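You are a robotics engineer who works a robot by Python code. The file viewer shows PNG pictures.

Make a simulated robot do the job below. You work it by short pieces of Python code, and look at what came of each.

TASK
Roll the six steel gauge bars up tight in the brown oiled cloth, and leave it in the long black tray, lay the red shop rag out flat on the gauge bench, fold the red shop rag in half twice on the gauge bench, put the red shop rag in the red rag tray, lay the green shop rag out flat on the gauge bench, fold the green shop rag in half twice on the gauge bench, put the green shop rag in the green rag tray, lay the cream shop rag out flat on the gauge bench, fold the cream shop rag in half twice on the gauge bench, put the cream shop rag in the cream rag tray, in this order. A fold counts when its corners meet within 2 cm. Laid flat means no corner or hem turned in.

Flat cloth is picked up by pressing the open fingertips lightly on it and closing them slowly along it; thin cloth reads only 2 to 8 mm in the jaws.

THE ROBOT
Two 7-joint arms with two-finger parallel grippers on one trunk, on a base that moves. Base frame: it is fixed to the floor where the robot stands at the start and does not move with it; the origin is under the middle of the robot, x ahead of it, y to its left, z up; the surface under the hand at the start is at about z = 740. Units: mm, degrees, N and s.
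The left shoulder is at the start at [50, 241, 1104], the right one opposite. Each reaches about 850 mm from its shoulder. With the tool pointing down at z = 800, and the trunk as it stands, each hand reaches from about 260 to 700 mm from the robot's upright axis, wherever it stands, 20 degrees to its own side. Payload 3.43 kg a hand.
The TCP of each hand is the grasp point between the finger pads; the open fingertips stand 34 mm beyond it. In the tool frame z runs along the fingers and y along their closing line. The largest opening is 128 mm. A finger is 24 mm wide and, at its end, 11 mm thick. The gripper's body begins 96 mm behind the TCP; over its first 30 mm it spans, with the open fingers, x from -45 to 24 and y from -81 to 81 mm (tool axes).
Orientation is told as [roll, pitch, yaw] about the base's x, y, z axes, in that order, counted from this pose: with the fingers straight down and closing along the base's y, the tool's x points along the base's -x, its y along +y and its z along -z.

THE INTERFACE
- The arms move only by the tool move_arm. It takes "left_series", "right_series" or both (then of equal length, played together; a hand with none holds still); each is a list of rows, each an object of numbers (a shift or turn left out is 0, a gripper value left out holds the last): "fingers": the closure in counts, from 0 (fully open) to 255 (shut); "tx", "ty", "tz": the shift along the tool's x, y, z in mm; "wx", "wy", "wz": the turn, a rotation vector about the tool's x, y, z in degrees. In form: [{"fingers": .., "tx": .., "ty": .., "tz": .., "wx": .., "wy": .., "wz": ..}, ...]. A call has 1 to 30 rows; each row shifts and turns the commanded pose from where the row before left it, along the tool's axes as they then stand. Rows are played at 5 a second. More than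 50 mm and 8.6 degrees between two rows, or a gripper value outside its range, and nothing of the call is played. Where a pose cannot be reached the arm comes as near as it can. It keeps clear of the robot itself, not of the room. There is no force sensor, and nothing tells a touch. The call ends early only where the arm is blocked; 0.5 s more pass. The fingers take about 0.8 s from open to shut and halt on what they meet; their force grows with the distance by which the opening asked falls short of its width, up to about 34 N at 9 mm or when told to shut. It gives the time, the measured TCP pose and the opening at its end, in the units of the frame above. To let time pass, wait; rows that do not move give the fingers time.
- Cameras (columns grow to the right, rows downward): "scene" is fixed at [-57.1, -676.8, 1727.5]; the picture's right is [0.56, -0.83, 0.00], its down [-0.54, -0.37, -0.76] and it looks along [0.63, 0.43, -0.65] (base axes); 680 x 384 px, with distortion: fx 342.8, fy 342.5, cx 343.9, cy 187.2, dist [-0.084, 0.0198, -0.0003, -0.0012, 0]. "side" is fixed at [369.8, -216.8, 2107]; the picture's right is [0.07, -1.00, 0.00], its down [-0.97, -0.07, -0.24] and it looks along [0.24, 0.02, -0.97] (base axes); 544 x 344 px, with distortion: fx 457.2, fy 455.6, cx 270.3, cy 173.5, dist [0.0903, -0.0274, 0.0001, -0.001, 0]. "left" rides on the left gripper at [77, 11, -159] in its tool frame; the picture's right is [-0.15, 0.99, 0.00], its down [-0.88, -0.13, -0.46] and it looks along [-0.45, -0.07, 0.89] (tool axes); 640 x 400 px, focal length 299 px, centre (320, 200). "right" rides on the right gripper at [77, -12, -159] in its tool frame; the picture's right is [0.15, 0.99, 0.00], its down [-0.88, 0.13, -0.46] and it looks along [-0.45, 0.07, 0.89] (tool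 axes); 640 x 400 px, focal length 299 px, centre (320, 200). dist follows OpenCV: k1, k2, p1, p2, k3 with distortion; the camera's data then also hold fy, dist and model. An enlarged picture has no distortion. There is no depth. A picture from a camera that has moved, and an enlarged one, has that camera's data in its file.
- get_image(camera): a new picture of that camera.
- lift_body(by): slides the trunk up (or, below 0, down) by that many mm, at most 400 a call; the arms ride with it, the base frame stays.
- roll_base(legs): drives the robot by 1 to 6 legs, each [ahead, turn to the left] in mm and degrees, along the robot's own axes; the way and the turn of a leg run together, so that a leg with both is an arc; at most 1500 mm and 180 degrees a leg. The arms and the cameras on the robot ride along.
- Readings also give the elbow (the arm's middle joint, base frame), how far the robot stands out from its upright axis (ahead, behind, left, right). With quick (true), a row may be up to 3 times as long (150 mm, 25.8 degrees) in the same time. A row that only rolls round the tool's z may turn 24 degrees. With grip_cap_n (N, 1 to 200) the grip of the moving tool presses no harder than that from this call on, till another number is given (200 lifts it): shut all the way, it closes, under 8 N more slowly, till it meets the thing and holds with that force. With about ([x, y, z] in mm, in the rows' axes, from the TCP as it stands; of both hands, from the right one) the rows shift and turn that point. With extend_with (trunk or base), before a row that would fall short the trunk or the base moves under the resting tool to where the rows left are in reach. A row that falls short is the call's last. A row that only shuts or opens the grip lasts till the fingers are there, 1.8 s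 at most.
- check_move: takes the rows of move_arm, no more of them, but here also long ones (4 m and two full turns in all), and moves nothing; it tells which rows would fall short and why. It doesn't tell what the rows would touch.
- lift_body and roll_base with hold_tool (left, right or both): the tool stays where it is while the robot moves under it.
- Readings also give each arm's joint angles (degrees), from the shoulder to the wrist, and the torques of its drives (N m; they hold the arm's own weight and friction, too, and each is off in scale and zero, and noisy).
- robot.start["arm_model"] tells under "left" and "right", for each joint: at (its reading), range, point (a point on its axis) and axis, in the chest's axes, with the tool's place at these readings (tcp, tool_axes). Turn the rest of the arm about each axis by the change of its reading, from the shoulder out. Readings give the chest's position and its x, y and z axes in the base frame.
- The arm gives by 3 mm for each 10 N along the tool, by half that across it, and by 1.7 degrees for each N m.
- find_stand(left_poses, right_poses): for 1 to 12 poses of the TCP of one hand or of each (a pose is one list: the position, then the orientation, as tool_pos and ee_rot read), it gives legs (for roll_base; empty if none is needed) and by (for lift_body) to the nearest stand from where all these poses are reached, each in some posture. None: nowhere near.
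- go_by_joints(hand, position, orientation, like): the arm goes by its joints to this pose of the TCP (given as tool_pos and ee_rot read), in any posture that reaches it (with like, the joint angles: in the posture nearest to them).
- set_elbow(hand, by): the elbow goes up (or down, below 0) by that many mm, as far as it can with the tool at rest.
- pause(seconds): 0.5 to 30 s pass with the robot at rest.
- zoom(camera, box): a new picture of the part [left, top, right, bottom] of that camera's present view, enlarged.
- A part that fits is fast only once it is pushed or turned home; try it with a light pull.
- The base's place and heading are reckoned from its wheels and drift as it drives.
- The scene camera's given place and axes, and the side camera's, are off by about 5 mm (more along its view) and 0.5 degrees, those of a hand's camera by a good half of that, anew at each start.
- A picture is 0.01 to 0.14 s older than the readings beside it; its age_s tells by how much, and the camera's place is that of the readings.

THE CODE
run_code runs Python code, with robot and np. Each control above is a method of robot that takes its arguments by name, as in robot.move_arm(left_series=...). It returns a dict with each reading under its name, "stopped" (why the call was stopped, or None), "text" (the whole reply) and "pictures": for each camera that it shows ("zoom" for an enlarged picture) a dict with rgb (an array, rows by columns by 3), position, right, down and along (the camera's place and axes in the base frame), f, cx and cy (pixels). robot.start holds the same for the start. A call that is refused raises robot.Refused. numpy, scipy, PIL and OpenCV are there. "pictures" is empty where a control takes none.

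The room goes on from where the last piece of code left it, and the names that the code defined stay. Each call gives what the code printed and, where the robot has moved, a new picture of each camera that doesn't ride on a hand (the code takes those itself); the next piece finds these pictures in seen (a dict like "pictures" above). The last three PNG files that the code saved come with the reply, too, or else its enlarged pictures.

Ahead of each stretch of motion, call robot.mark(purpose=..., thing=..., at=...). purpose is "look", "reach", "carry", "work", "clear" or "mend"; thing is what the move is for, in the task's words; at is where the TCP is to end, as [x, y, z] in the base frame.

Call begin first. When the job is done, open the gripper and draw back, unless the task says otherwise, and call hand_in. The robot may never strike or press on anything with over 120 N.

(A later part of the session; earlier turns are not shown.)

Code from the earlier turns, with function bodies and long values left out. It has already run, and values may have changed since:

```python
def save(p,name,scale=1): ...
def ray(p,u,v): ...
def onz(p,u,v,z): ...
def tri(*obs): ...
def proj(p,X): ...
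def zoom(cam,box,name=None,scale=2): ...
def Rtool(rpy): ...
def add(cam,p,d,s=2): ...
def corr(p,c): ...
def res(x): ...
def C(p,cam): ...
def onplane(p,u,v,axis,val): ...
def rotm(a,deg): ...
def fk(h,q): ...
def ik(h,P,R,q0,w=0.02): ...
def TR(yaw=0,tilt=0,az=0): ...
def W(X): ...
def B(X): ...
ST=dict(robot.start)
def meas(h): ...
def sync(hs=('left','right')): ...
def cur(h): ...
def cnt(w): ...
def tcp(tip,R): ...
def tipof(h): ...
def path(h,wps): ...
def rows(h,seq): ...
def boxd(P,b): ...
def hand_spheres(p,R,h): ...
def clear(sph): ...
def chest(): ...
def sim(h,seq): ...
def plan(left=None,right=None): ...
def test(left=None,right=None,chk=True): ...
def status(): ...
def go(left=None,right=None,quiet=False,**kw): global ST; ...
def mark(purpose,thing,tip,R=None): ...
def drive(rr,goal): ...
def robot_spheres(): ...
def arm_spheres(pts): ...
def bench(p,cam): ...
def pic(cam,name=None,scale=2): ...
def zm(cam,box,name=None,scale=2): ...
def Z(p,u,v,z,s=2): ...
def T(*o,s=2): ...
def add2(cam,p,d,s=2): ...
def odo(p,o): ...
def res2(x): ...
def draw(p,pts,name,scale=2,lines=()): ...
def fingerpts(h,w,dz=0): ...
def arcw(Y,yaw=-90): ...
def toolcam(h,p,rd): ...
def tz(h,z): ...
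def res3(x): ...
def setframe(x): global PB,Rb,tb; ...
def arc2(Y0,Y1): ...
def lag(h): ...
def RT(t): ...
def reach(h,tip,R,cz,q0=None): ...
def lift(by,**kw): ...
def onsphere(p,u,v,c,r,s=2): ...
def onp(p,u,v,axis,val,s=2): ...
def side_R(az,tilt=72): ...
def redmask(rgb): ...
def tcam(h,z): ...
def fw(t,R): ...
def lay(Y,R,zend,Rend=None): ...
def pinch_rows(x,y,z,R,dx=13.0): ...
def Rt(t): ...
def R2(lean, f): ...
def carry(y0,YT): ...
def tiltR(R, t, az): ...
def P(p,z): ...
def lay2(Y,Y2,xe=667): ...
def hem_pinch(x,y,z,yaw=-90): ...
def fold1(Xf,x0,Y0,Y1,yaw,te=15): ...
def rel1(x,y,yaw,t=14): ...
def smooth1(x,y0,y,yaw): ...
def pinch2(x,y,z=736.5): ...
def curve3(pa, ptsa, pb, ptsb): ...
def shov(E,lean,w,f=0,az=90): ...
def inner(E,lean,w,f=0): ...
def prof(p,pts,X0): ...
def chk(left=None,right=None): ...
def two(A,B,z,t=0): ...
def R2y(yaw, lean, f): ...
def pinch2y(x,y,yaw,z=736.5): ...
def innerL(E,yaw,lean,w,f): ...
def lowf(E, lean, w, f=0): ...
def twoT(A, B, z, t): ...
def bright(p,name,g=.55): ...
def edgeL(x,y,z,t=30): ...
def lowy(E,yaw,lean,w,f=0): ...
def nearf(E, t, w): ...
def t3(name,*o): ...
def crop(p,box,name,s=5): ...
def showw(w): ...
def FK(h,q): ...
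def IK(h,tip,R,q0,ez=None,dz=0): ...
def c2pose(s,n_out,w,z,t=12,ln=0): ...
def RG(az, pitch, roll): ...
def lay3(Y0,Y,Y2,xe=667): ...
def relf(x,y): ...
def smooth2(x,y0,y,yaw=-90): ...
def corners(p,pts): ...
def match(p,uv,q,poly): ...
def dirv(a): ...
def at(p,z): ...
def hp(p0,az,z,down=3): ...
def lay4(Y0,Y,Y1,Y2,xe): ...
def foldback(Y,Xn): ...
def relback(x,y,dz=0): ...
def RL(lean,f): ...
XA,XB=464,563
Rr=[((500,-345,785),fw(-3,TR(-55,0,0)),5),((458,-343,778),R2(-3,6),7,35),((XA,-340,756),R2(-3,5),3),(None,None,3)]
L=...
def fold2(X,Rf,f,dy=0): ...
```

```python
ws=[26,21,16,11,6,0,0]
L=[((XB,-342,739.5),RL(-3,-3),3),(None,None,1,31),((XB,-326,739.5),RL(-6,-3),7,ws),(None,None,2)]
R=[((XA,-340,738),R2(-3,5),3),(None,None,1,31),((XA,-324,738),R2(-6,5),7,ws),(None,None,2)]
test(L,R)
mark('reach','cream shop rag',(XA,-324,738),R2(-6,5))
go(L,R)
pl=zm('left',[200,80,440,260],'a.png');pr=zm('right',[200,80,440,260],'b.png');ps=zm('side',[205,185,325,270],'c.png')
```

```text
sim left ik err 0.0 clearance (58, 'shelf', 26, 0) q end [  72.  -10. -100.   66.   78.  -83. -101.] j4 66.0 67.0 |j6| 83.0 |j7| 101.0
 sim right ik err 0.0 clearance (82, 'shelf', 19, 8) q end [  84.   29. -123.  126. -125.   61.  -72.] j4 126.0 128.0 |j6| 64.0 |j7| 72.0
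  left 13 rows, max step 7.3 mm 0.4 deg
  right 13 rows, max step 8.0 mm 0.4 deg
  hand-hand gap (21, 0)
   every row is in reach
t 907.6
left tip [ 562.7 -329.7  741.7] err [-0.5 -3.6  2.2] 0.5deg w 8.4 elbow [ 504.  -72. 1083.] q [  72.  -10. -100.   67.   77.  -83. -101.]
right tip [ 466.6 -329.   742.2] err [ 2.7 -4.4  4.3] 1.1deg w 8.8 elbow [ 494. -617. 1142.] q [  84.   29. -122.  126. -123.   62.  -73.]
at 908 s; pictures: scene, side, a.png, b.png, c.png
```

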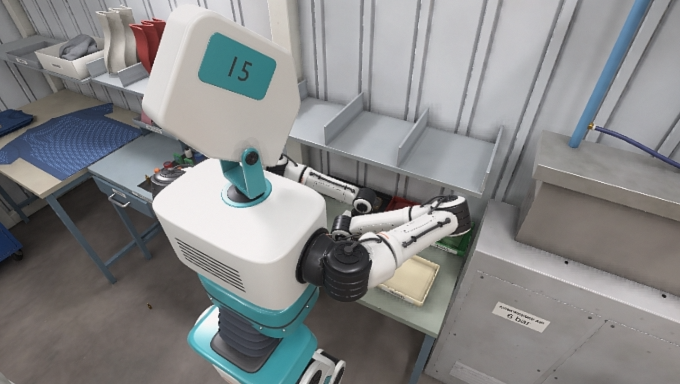

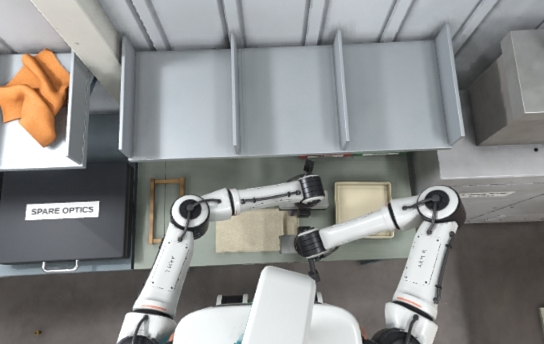

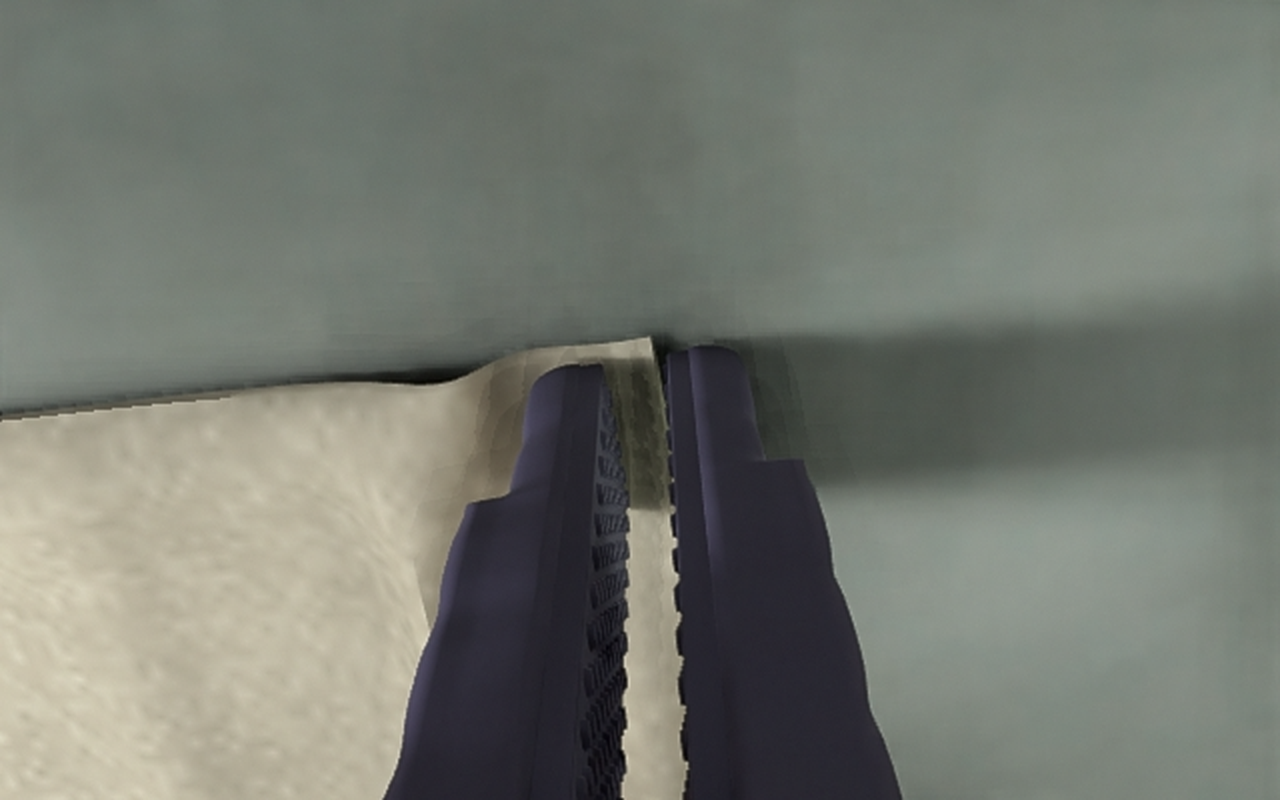

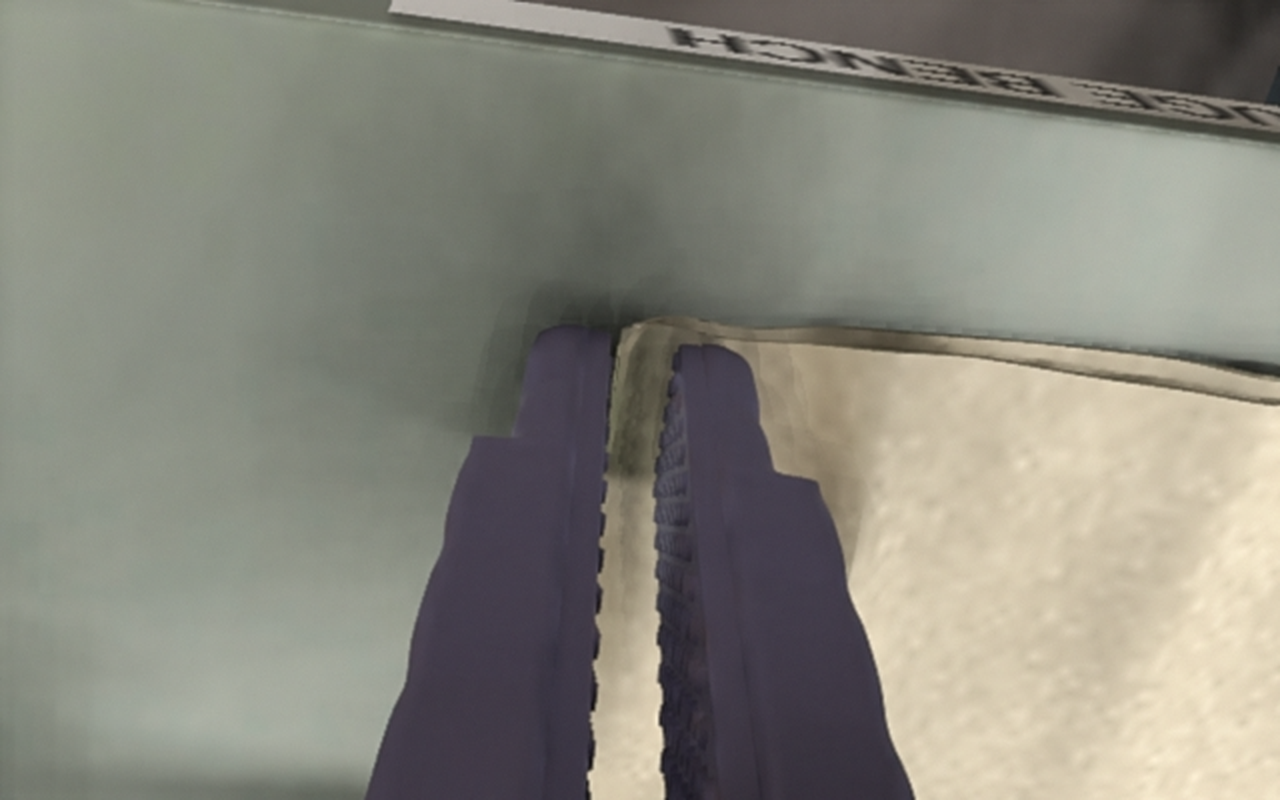

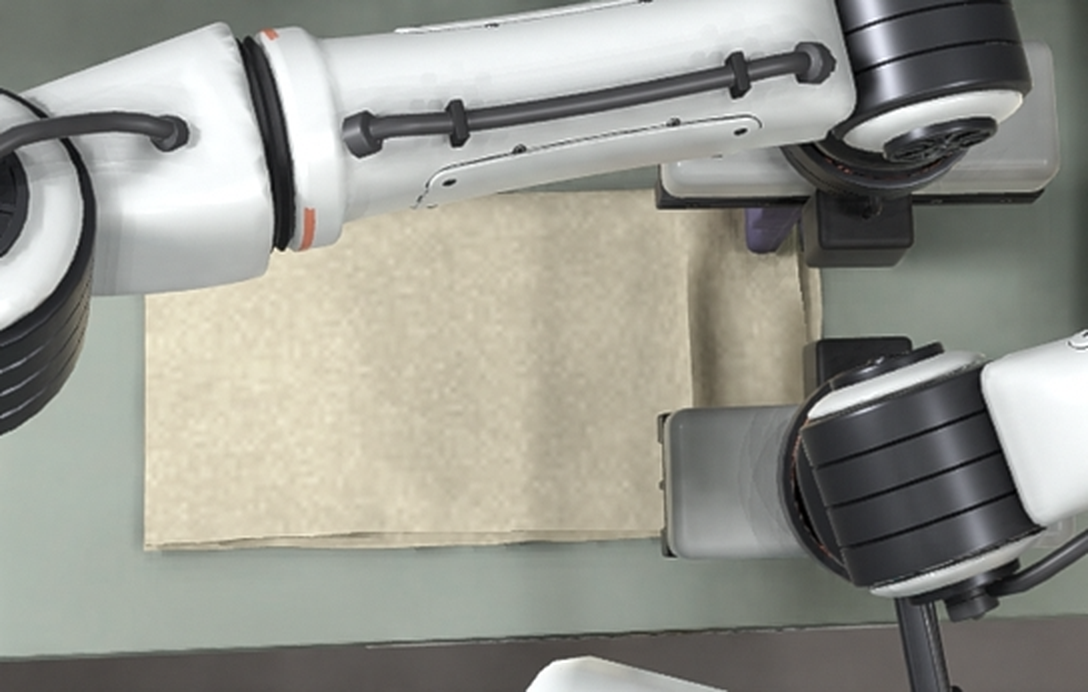

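```python
r=robot.pause(seconds=0.5);ST.update(r);status()
pl=zm('left',[260,130,380,220],'a.png');pr=zm('right',[260,130,380,220],'b.png');ps=zm('side',[270,195,325,260],'c.png')
```

```text
left tip [ 562.7 -329.7  741.7] err [-0.5 -3.6  2.2] 0.5deg w 8.4 elbow [ 504.  -72. 1083.] q [  72.  -10. -100.   67.   77.  -83. -101.]
right tip [ 466.6 -328.9  742.2] err [ 2.7 -4.3  4.3] 1.1deg w 8.8 elbow [ 494. -617. 1142.] q [  84.   29. -122.  126. -123.   62.  -73.]
at 908 s; pictures: scene, side, a.png, b.png, c.png
```

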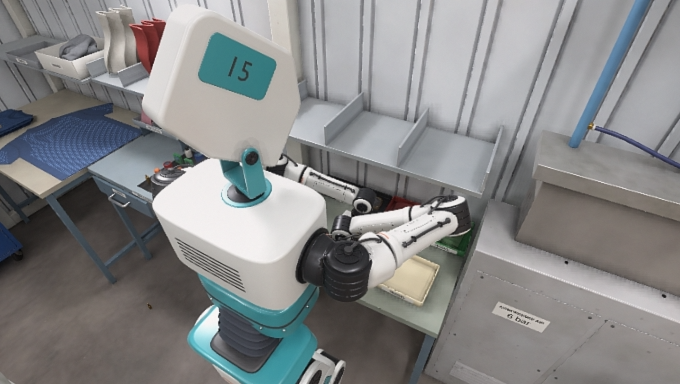

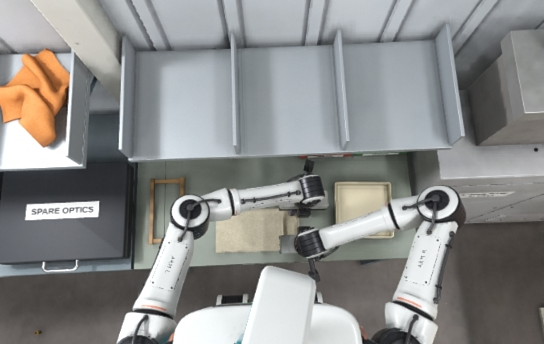

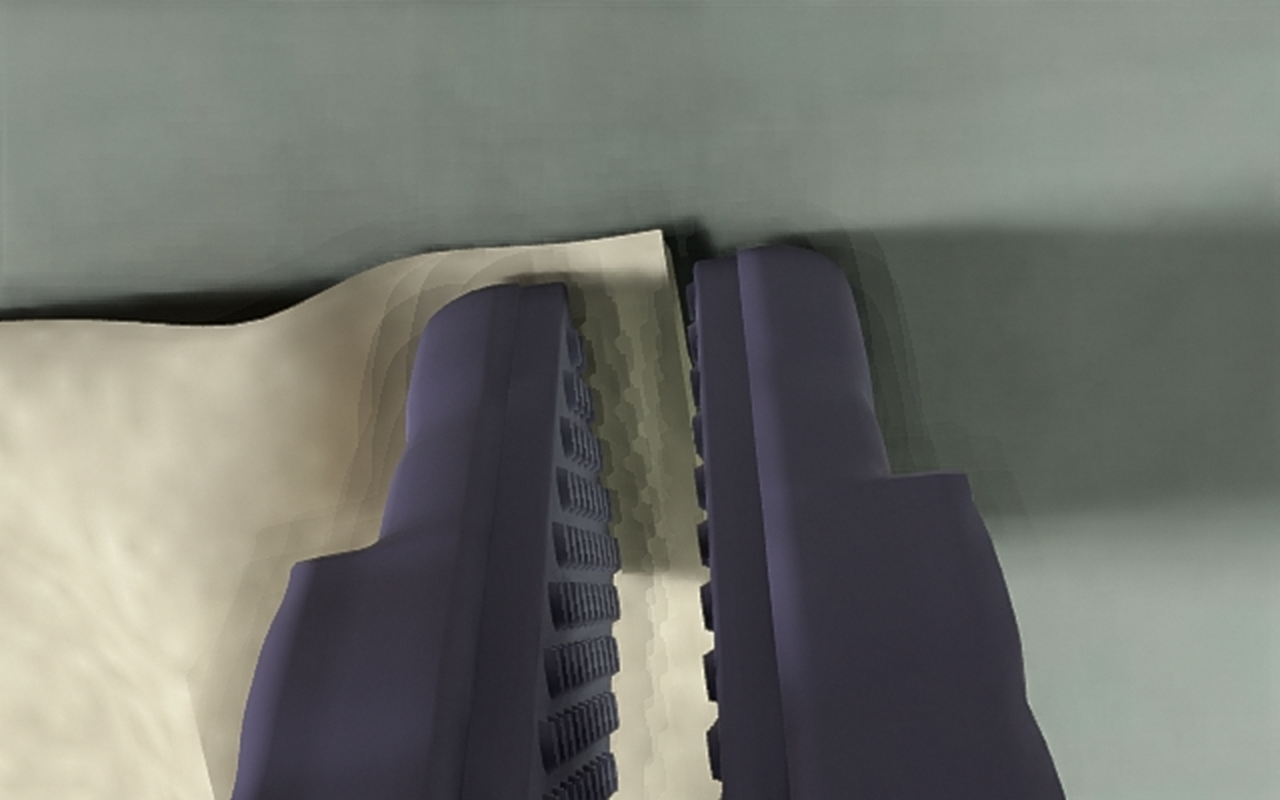

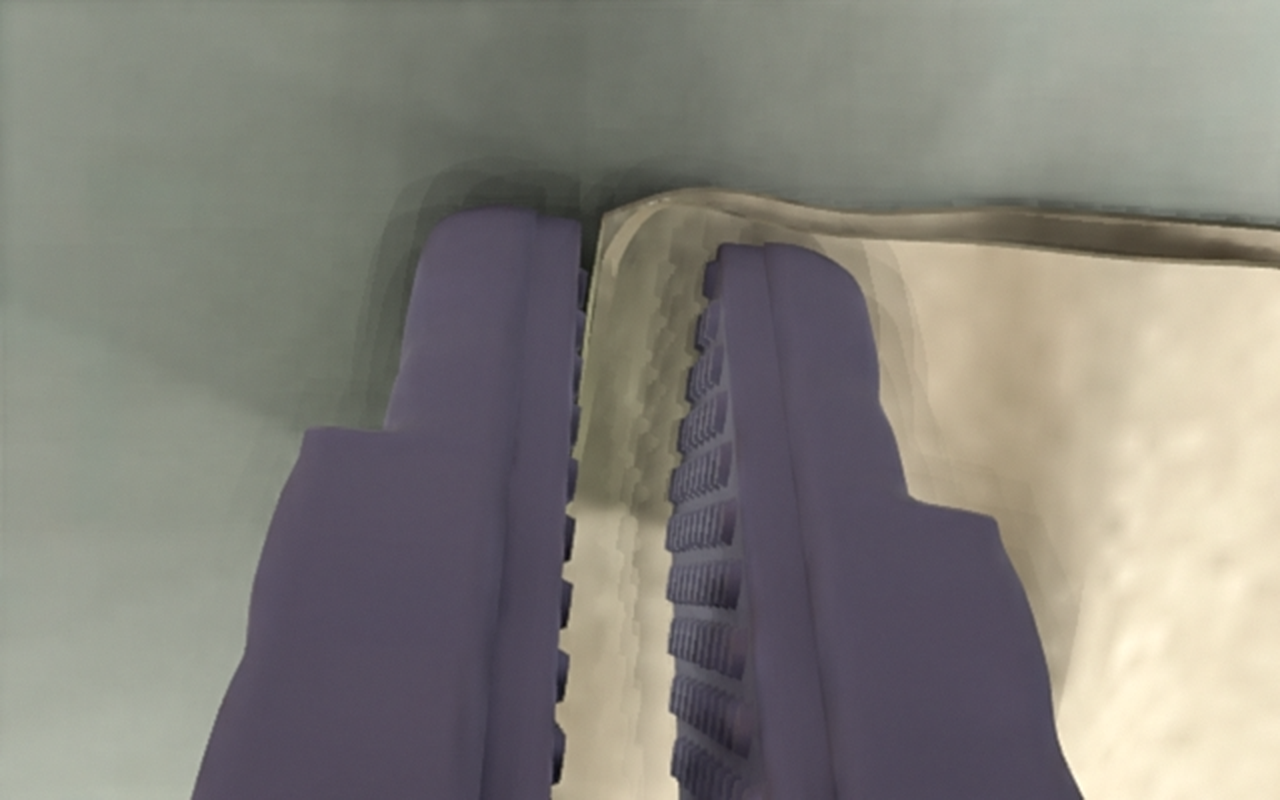

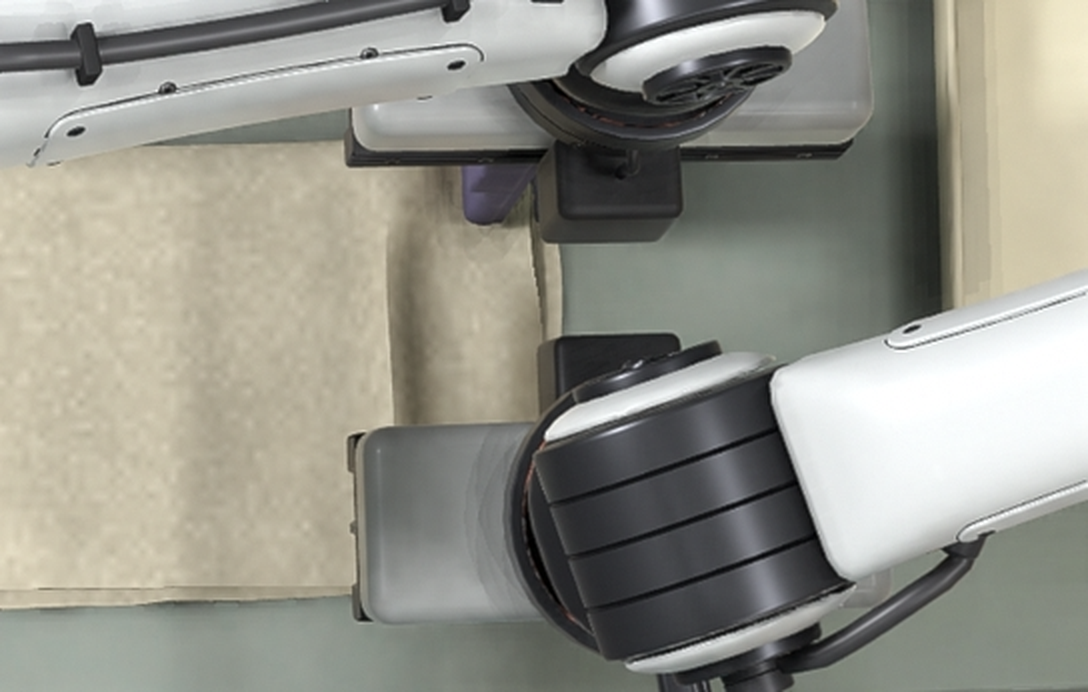

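```python
pl=zm('left',[270,235,390,310],'a.png');pr=zm('right',[270,225,390,300],'b.png');pp=pic('right','c.png')
```

```text
at 908 s; pictures: a.png, b.png, c.png
```

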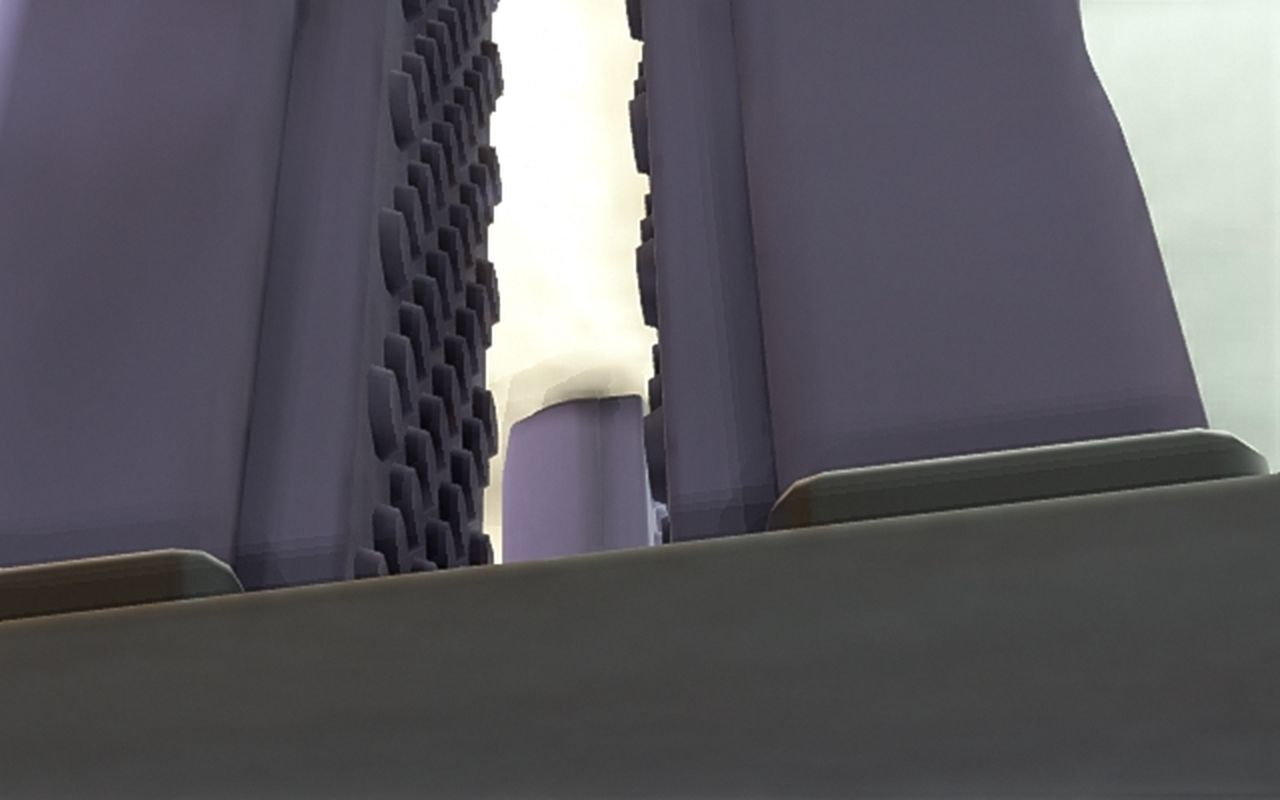

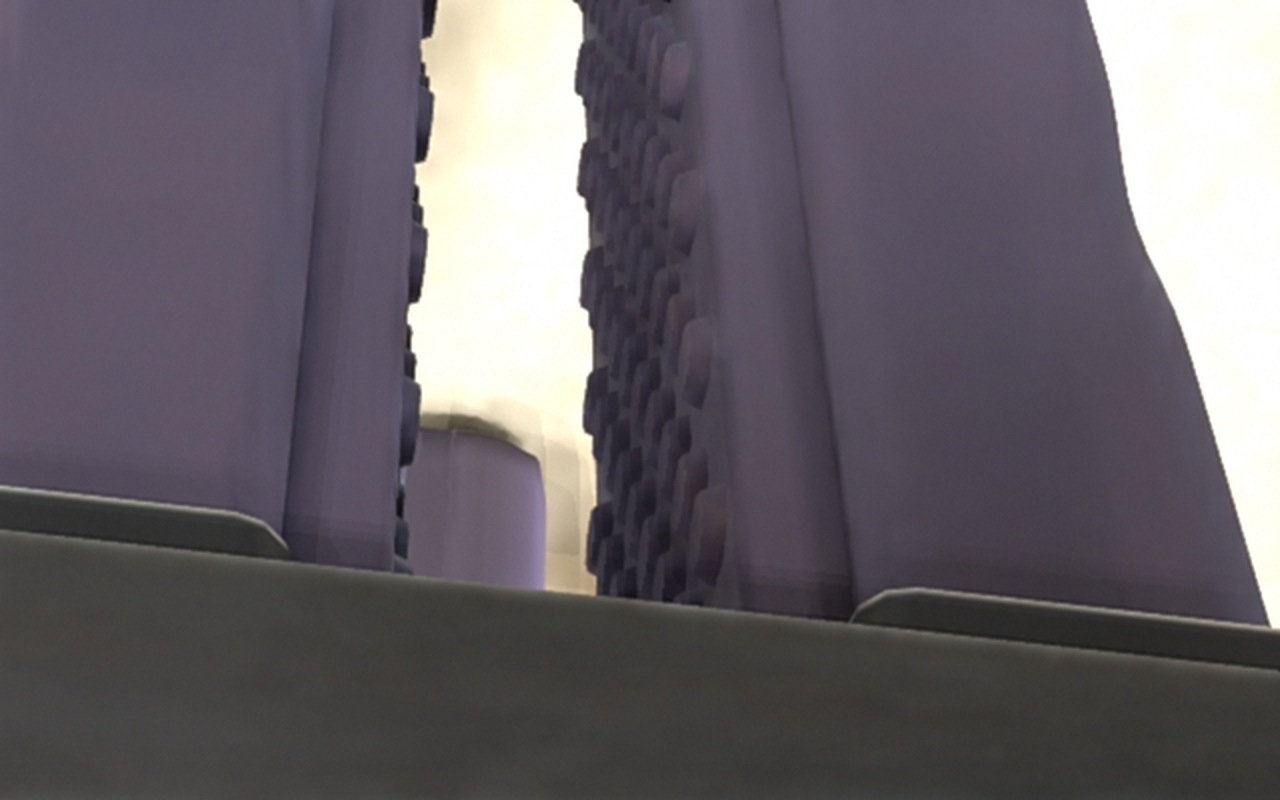

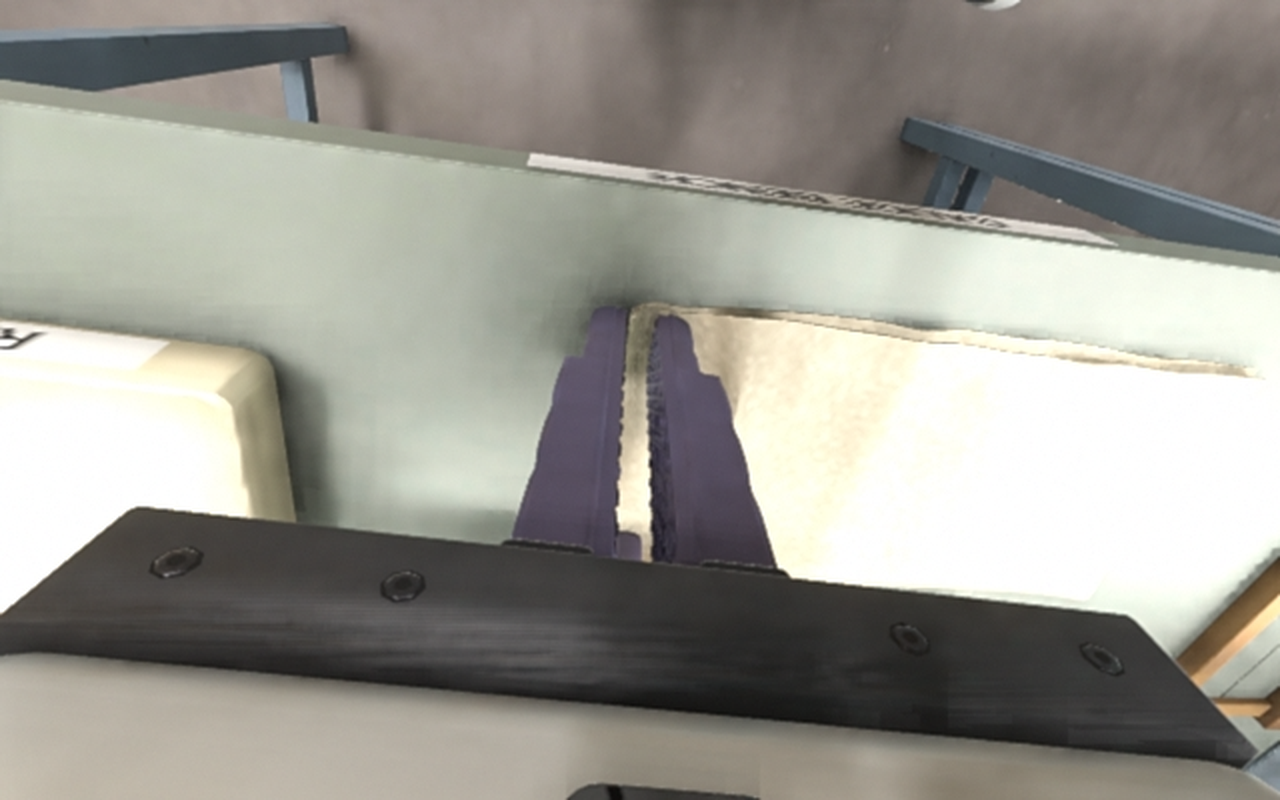

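```python
L=[((XB,-325,744),RL(-6,-3),2),(None,None,1),((XB,-322,760),RL(-6,-3),3)]
R=[((XA,-323,743),R2(-6,5),2),(None,None,1),((XA,-320,759),R2(-6,5),3)]
mark('work','cream shop rag',(XA,-320,759),R2(-6,5))
go(L,R)
pl=zm('left',[200,80,440,260],'a.png');pr=zm('right',[200,80,440,260],'b.png');ps=zm('side',[205,185,325,270],'c.png')
```

```text
t 909.9
left tip [ 562.6 -320.3  757.7] err [-0.4  1.6 -2.3] 0.2deg w 1.8 elbow [ 512.  -63. 1096.] q [  74.   -8. -100.   70.   79.  -84. -100.]
right tip [ 465.2 -321.1  760.1] err [ 1.2 -0.9  1.2] 0.5deg w 2.3 elbow [ 492. -618. 1151.] q [  86.   28. -121.  128. -122.   63.  -72.]
at 910 s; pictures: scene, side, a.png, b.png, c.png
```

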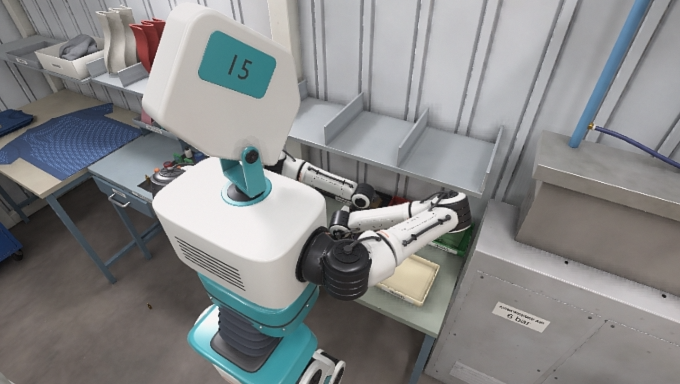

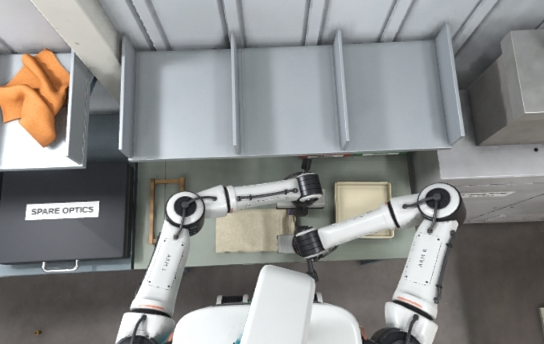

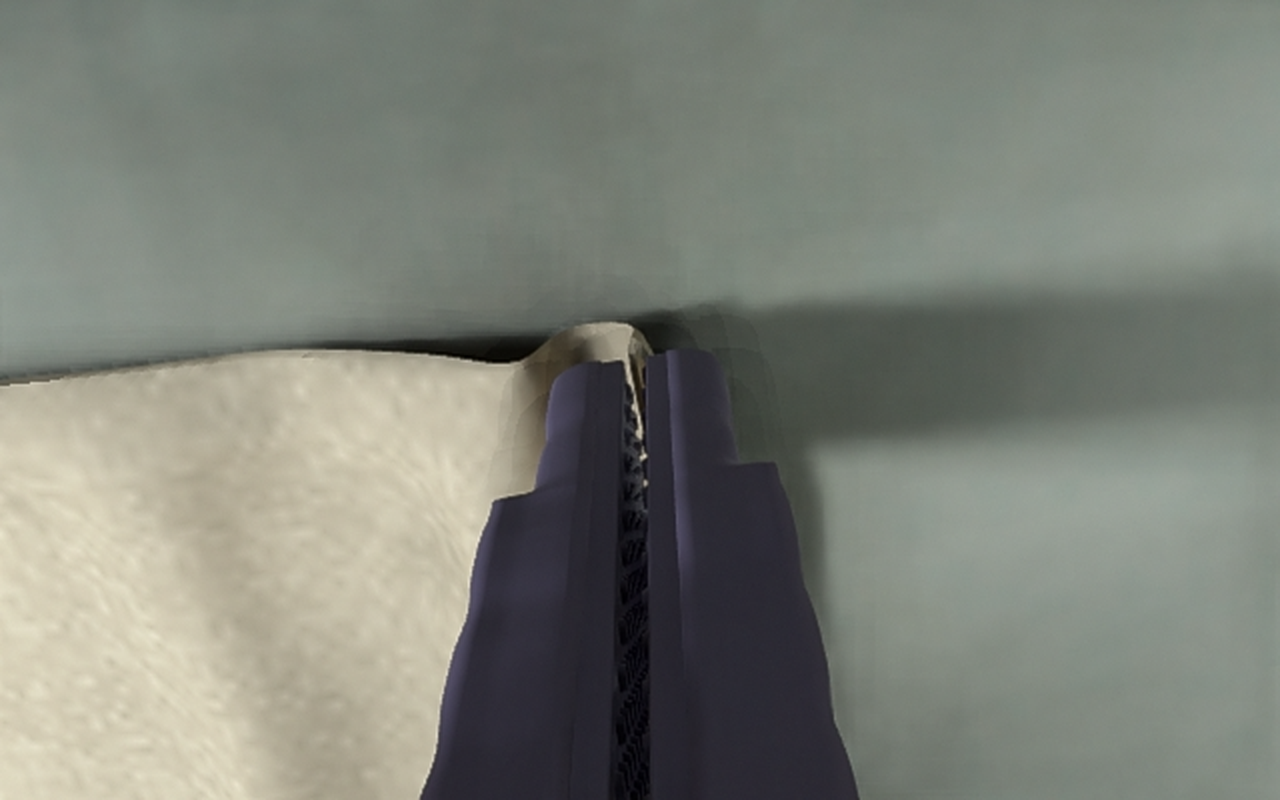

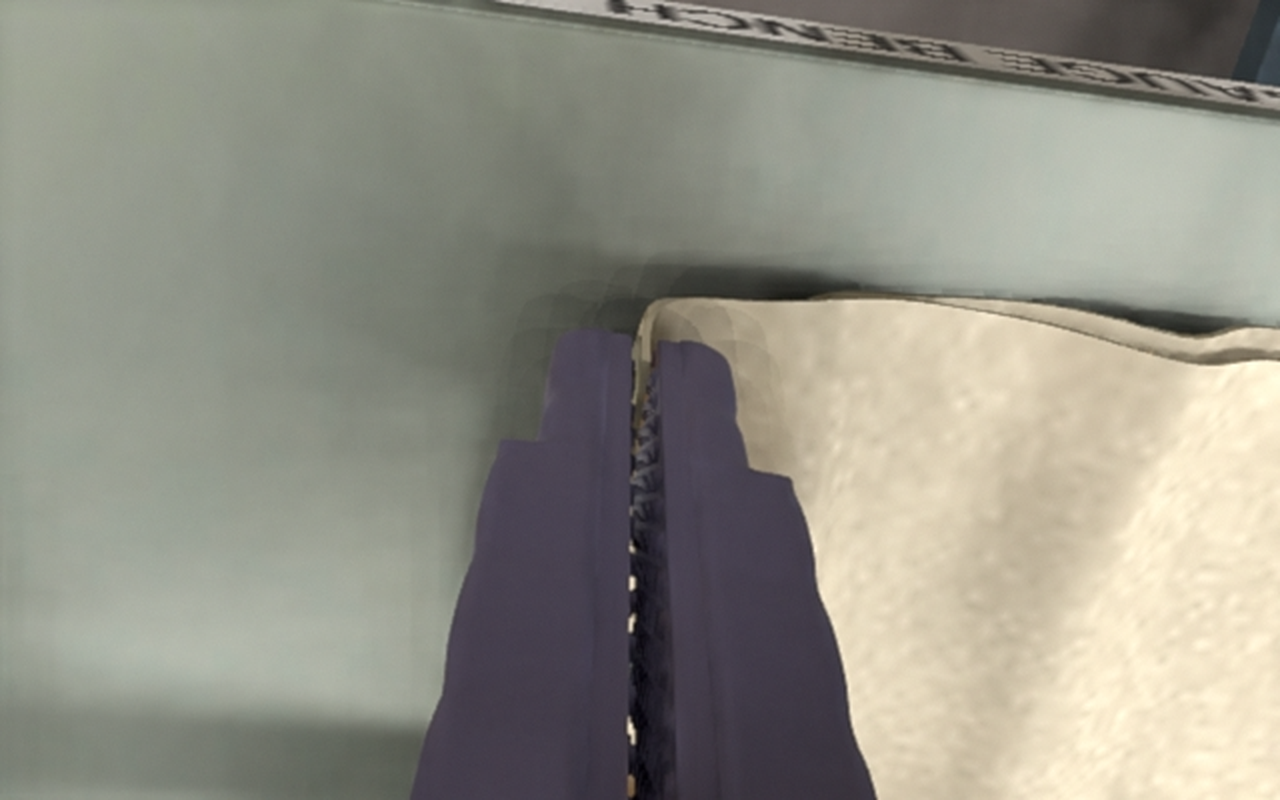

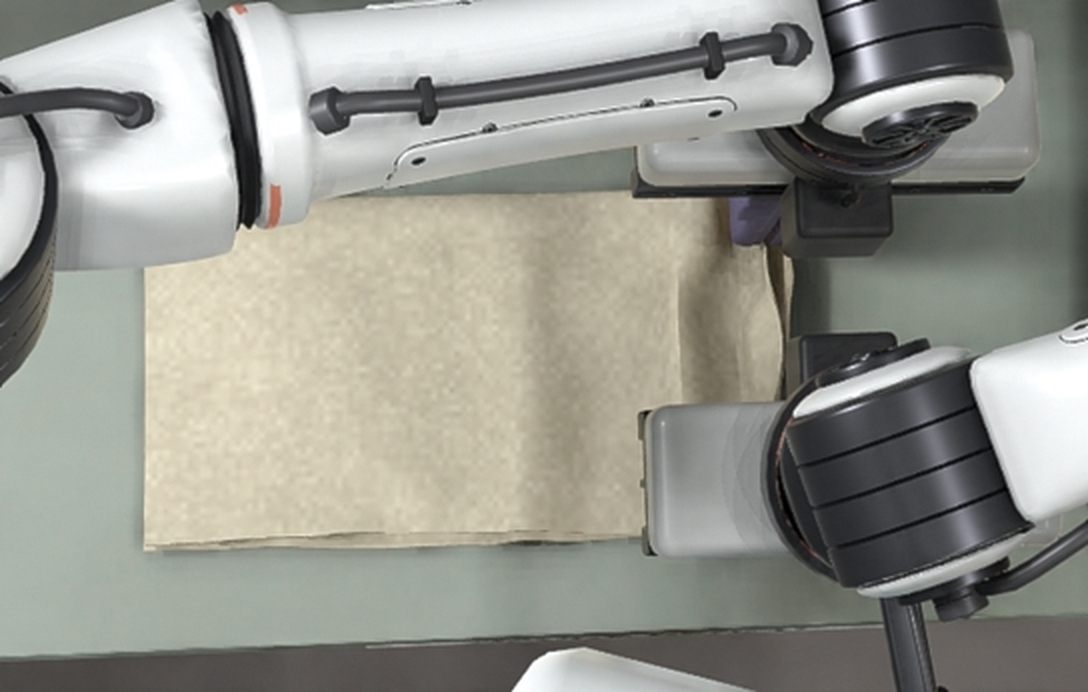

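```python
L=fold2(XB,RL,-3)[1:5];R=fold2(XA,R2,7)[1:5]
L=[((p[0],p[1]-1,p[2]+1.5),Rr,n) for p,Rr,n in L]
R=[((p[0],p[1]+1,p[2]-1),Rr,n) for p,Rr,n in R]
test(L,R)
mark('work','cream shop rag',R[-1][0],R[-1][1])
go(L,R)
pl=pic('left','a.png');pr=pic('right','b.png');ps=zm('side',[205,185,325,270],'c.png')
```

```text
sim left ik err 0.0 clearance (22, 'shelf', 29, 5) q end [  78.   17. -102.   95.   78.  -89.  -99.] j4 72.0 95.0 |j6| 91.0 |j7| 99.0
 sim right ik err 0.0 clearance (53, 'shelf', 19, 10) q end [  81.    3. -112.  111. -120.   64.  -64.] j4 111.0 130.0 |j6| 68.0 |j7| 71.0
  left 13 rows, max step 21.8 mm 0.8 deg
  right 13 rows, max step 21.8 mm 0.8 deg
  hand-hand gap (23, 0)
   every row is in reach
t 913.0
left tip [ 564.3 -148.8  774. ] err [1.1 2.  0.5] 0.5deg w 1.8 elbow [ 517.   72. 1118.] q [  78.   17. -103.   95.   77.  -89.  -99.]
right tip [ 466.6 -149.3  770.8] err [ 2.7 -0.  -0.1] 0.5deg w 2.3 elbow [ 521. -481. 1127.] q [  81.    3. -112.  110. -119.   64.  -65.]
at 913 s; pictures: scene, side, a.png, b.png, c.png
```

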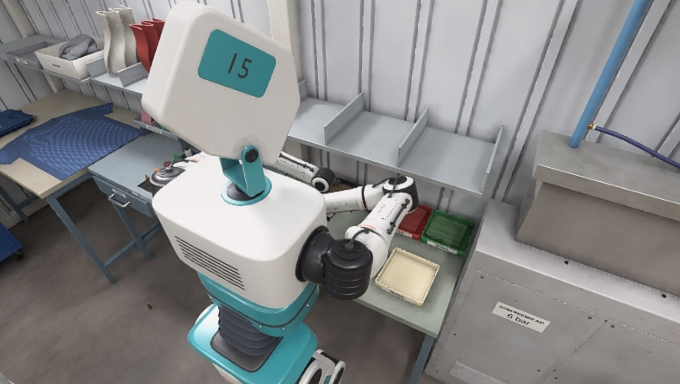

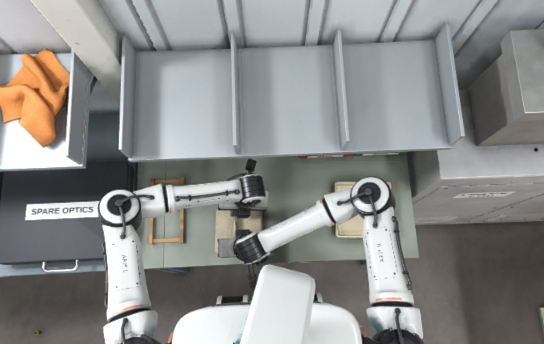

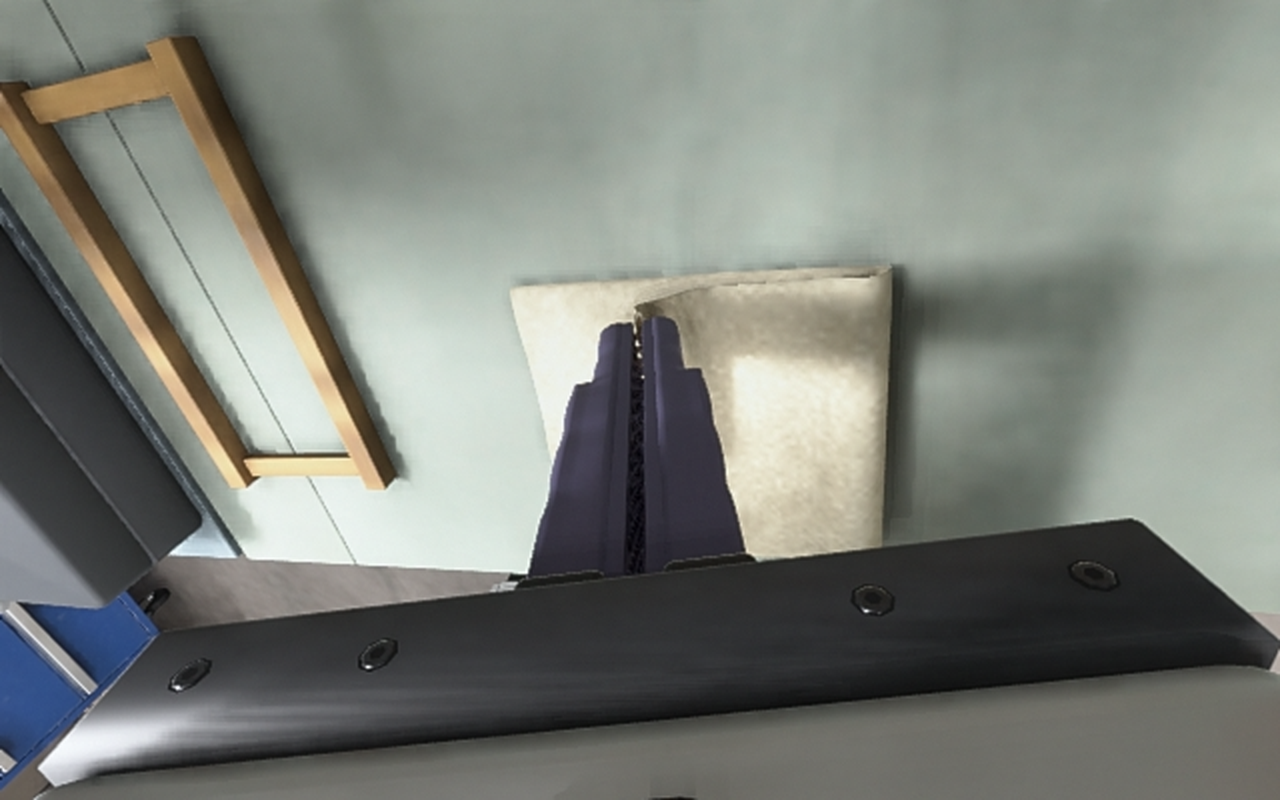

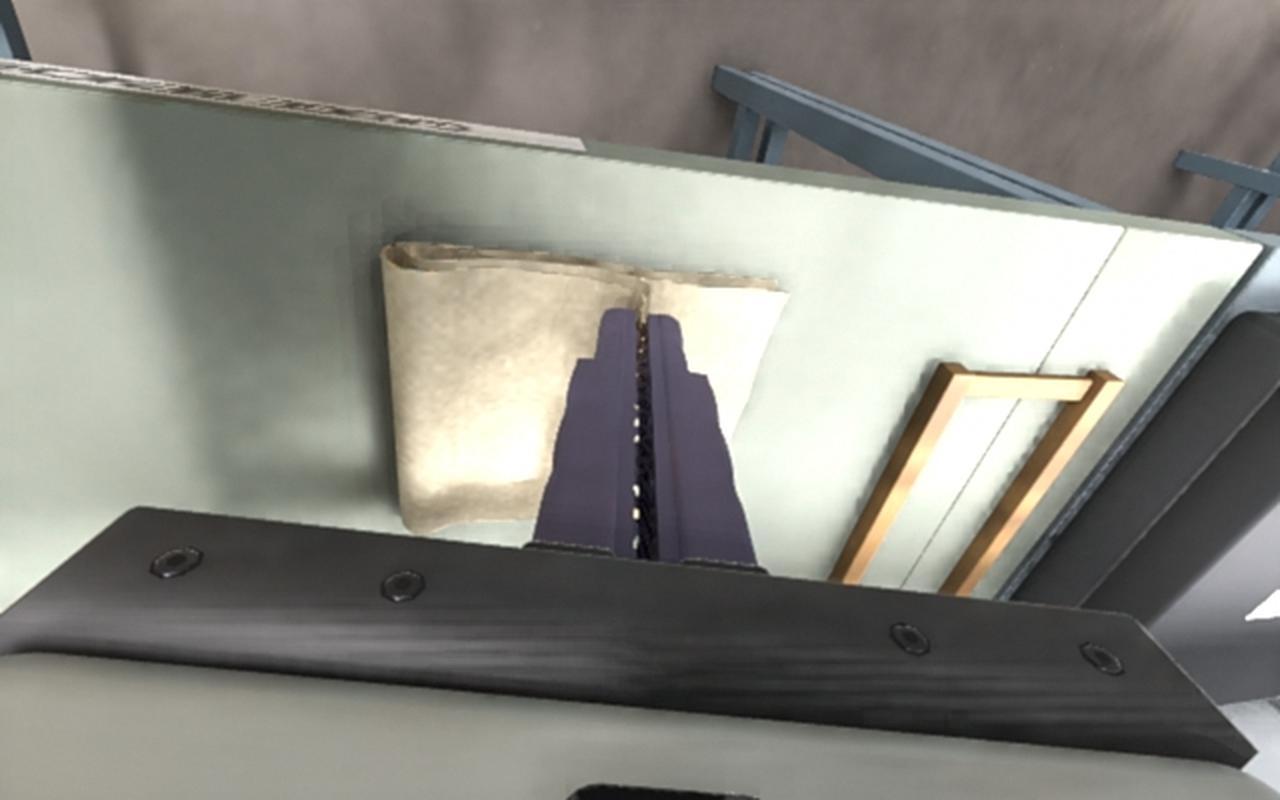

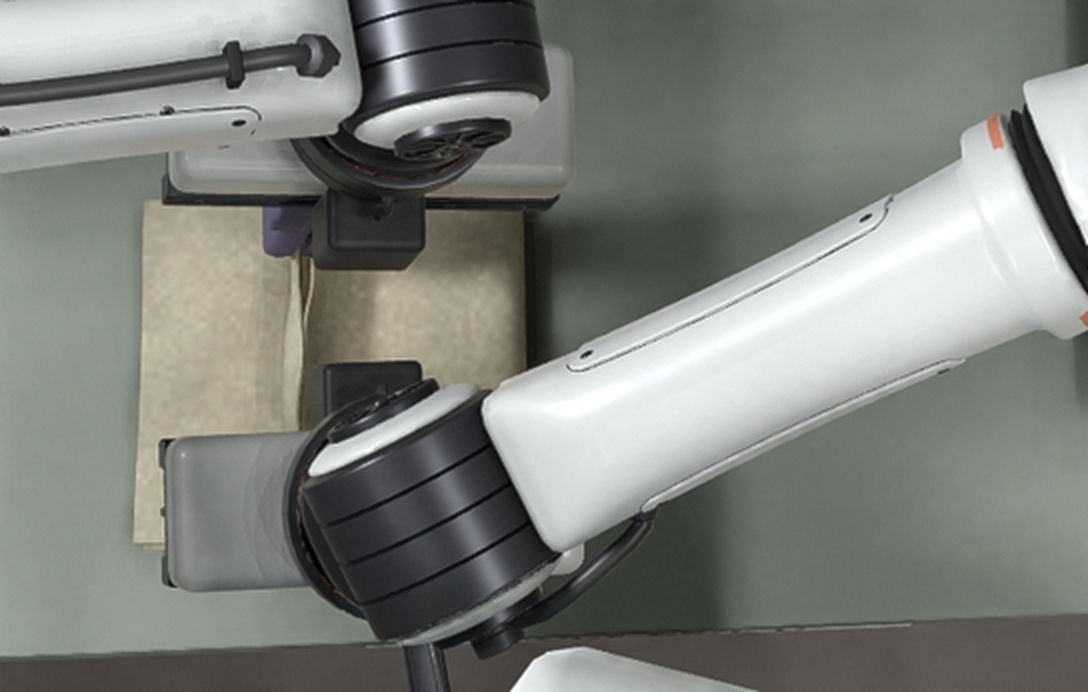

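```python
corners(pl,{'farL':(510,289,742),'spine_far':(891,270,746)})
corners(pr,{'near L1':(778,280,741),'near L2':(790,293,743),'spine_near':(381,255,746),'spinefar':(408,528,746)})
corners(ps,{'farL':(145,201,742),'L2':(133,543,743),'L1':(146,549,741),'spine':(526,300,746)})
p1=zm('left',[280,130,360,190],'a.png');p2=zm('right',[280,120,410,190],'b.png');p3=zm('right',[180,105,260,155],'c.png')
```

```text
farL [578.8 -90.1 742. ] spine_far [ 574.9 -232.   746. ] 
near L1 [451.4 -88.5 741. ] near L2 [455.6 -82.7 743. ] spine_near [ 452.6 -232.9  746. ] spinefar [ 579.5 -229.8  746. ] 
farL [579.5 -91.1 742. ] L2 [452.8 -85.9 743. ] L1 [450.7 -90.4 741. ] spine [ 536.4 -232.7  746. ]
at 913 s; pictures: a.png, b.png, c.png
```

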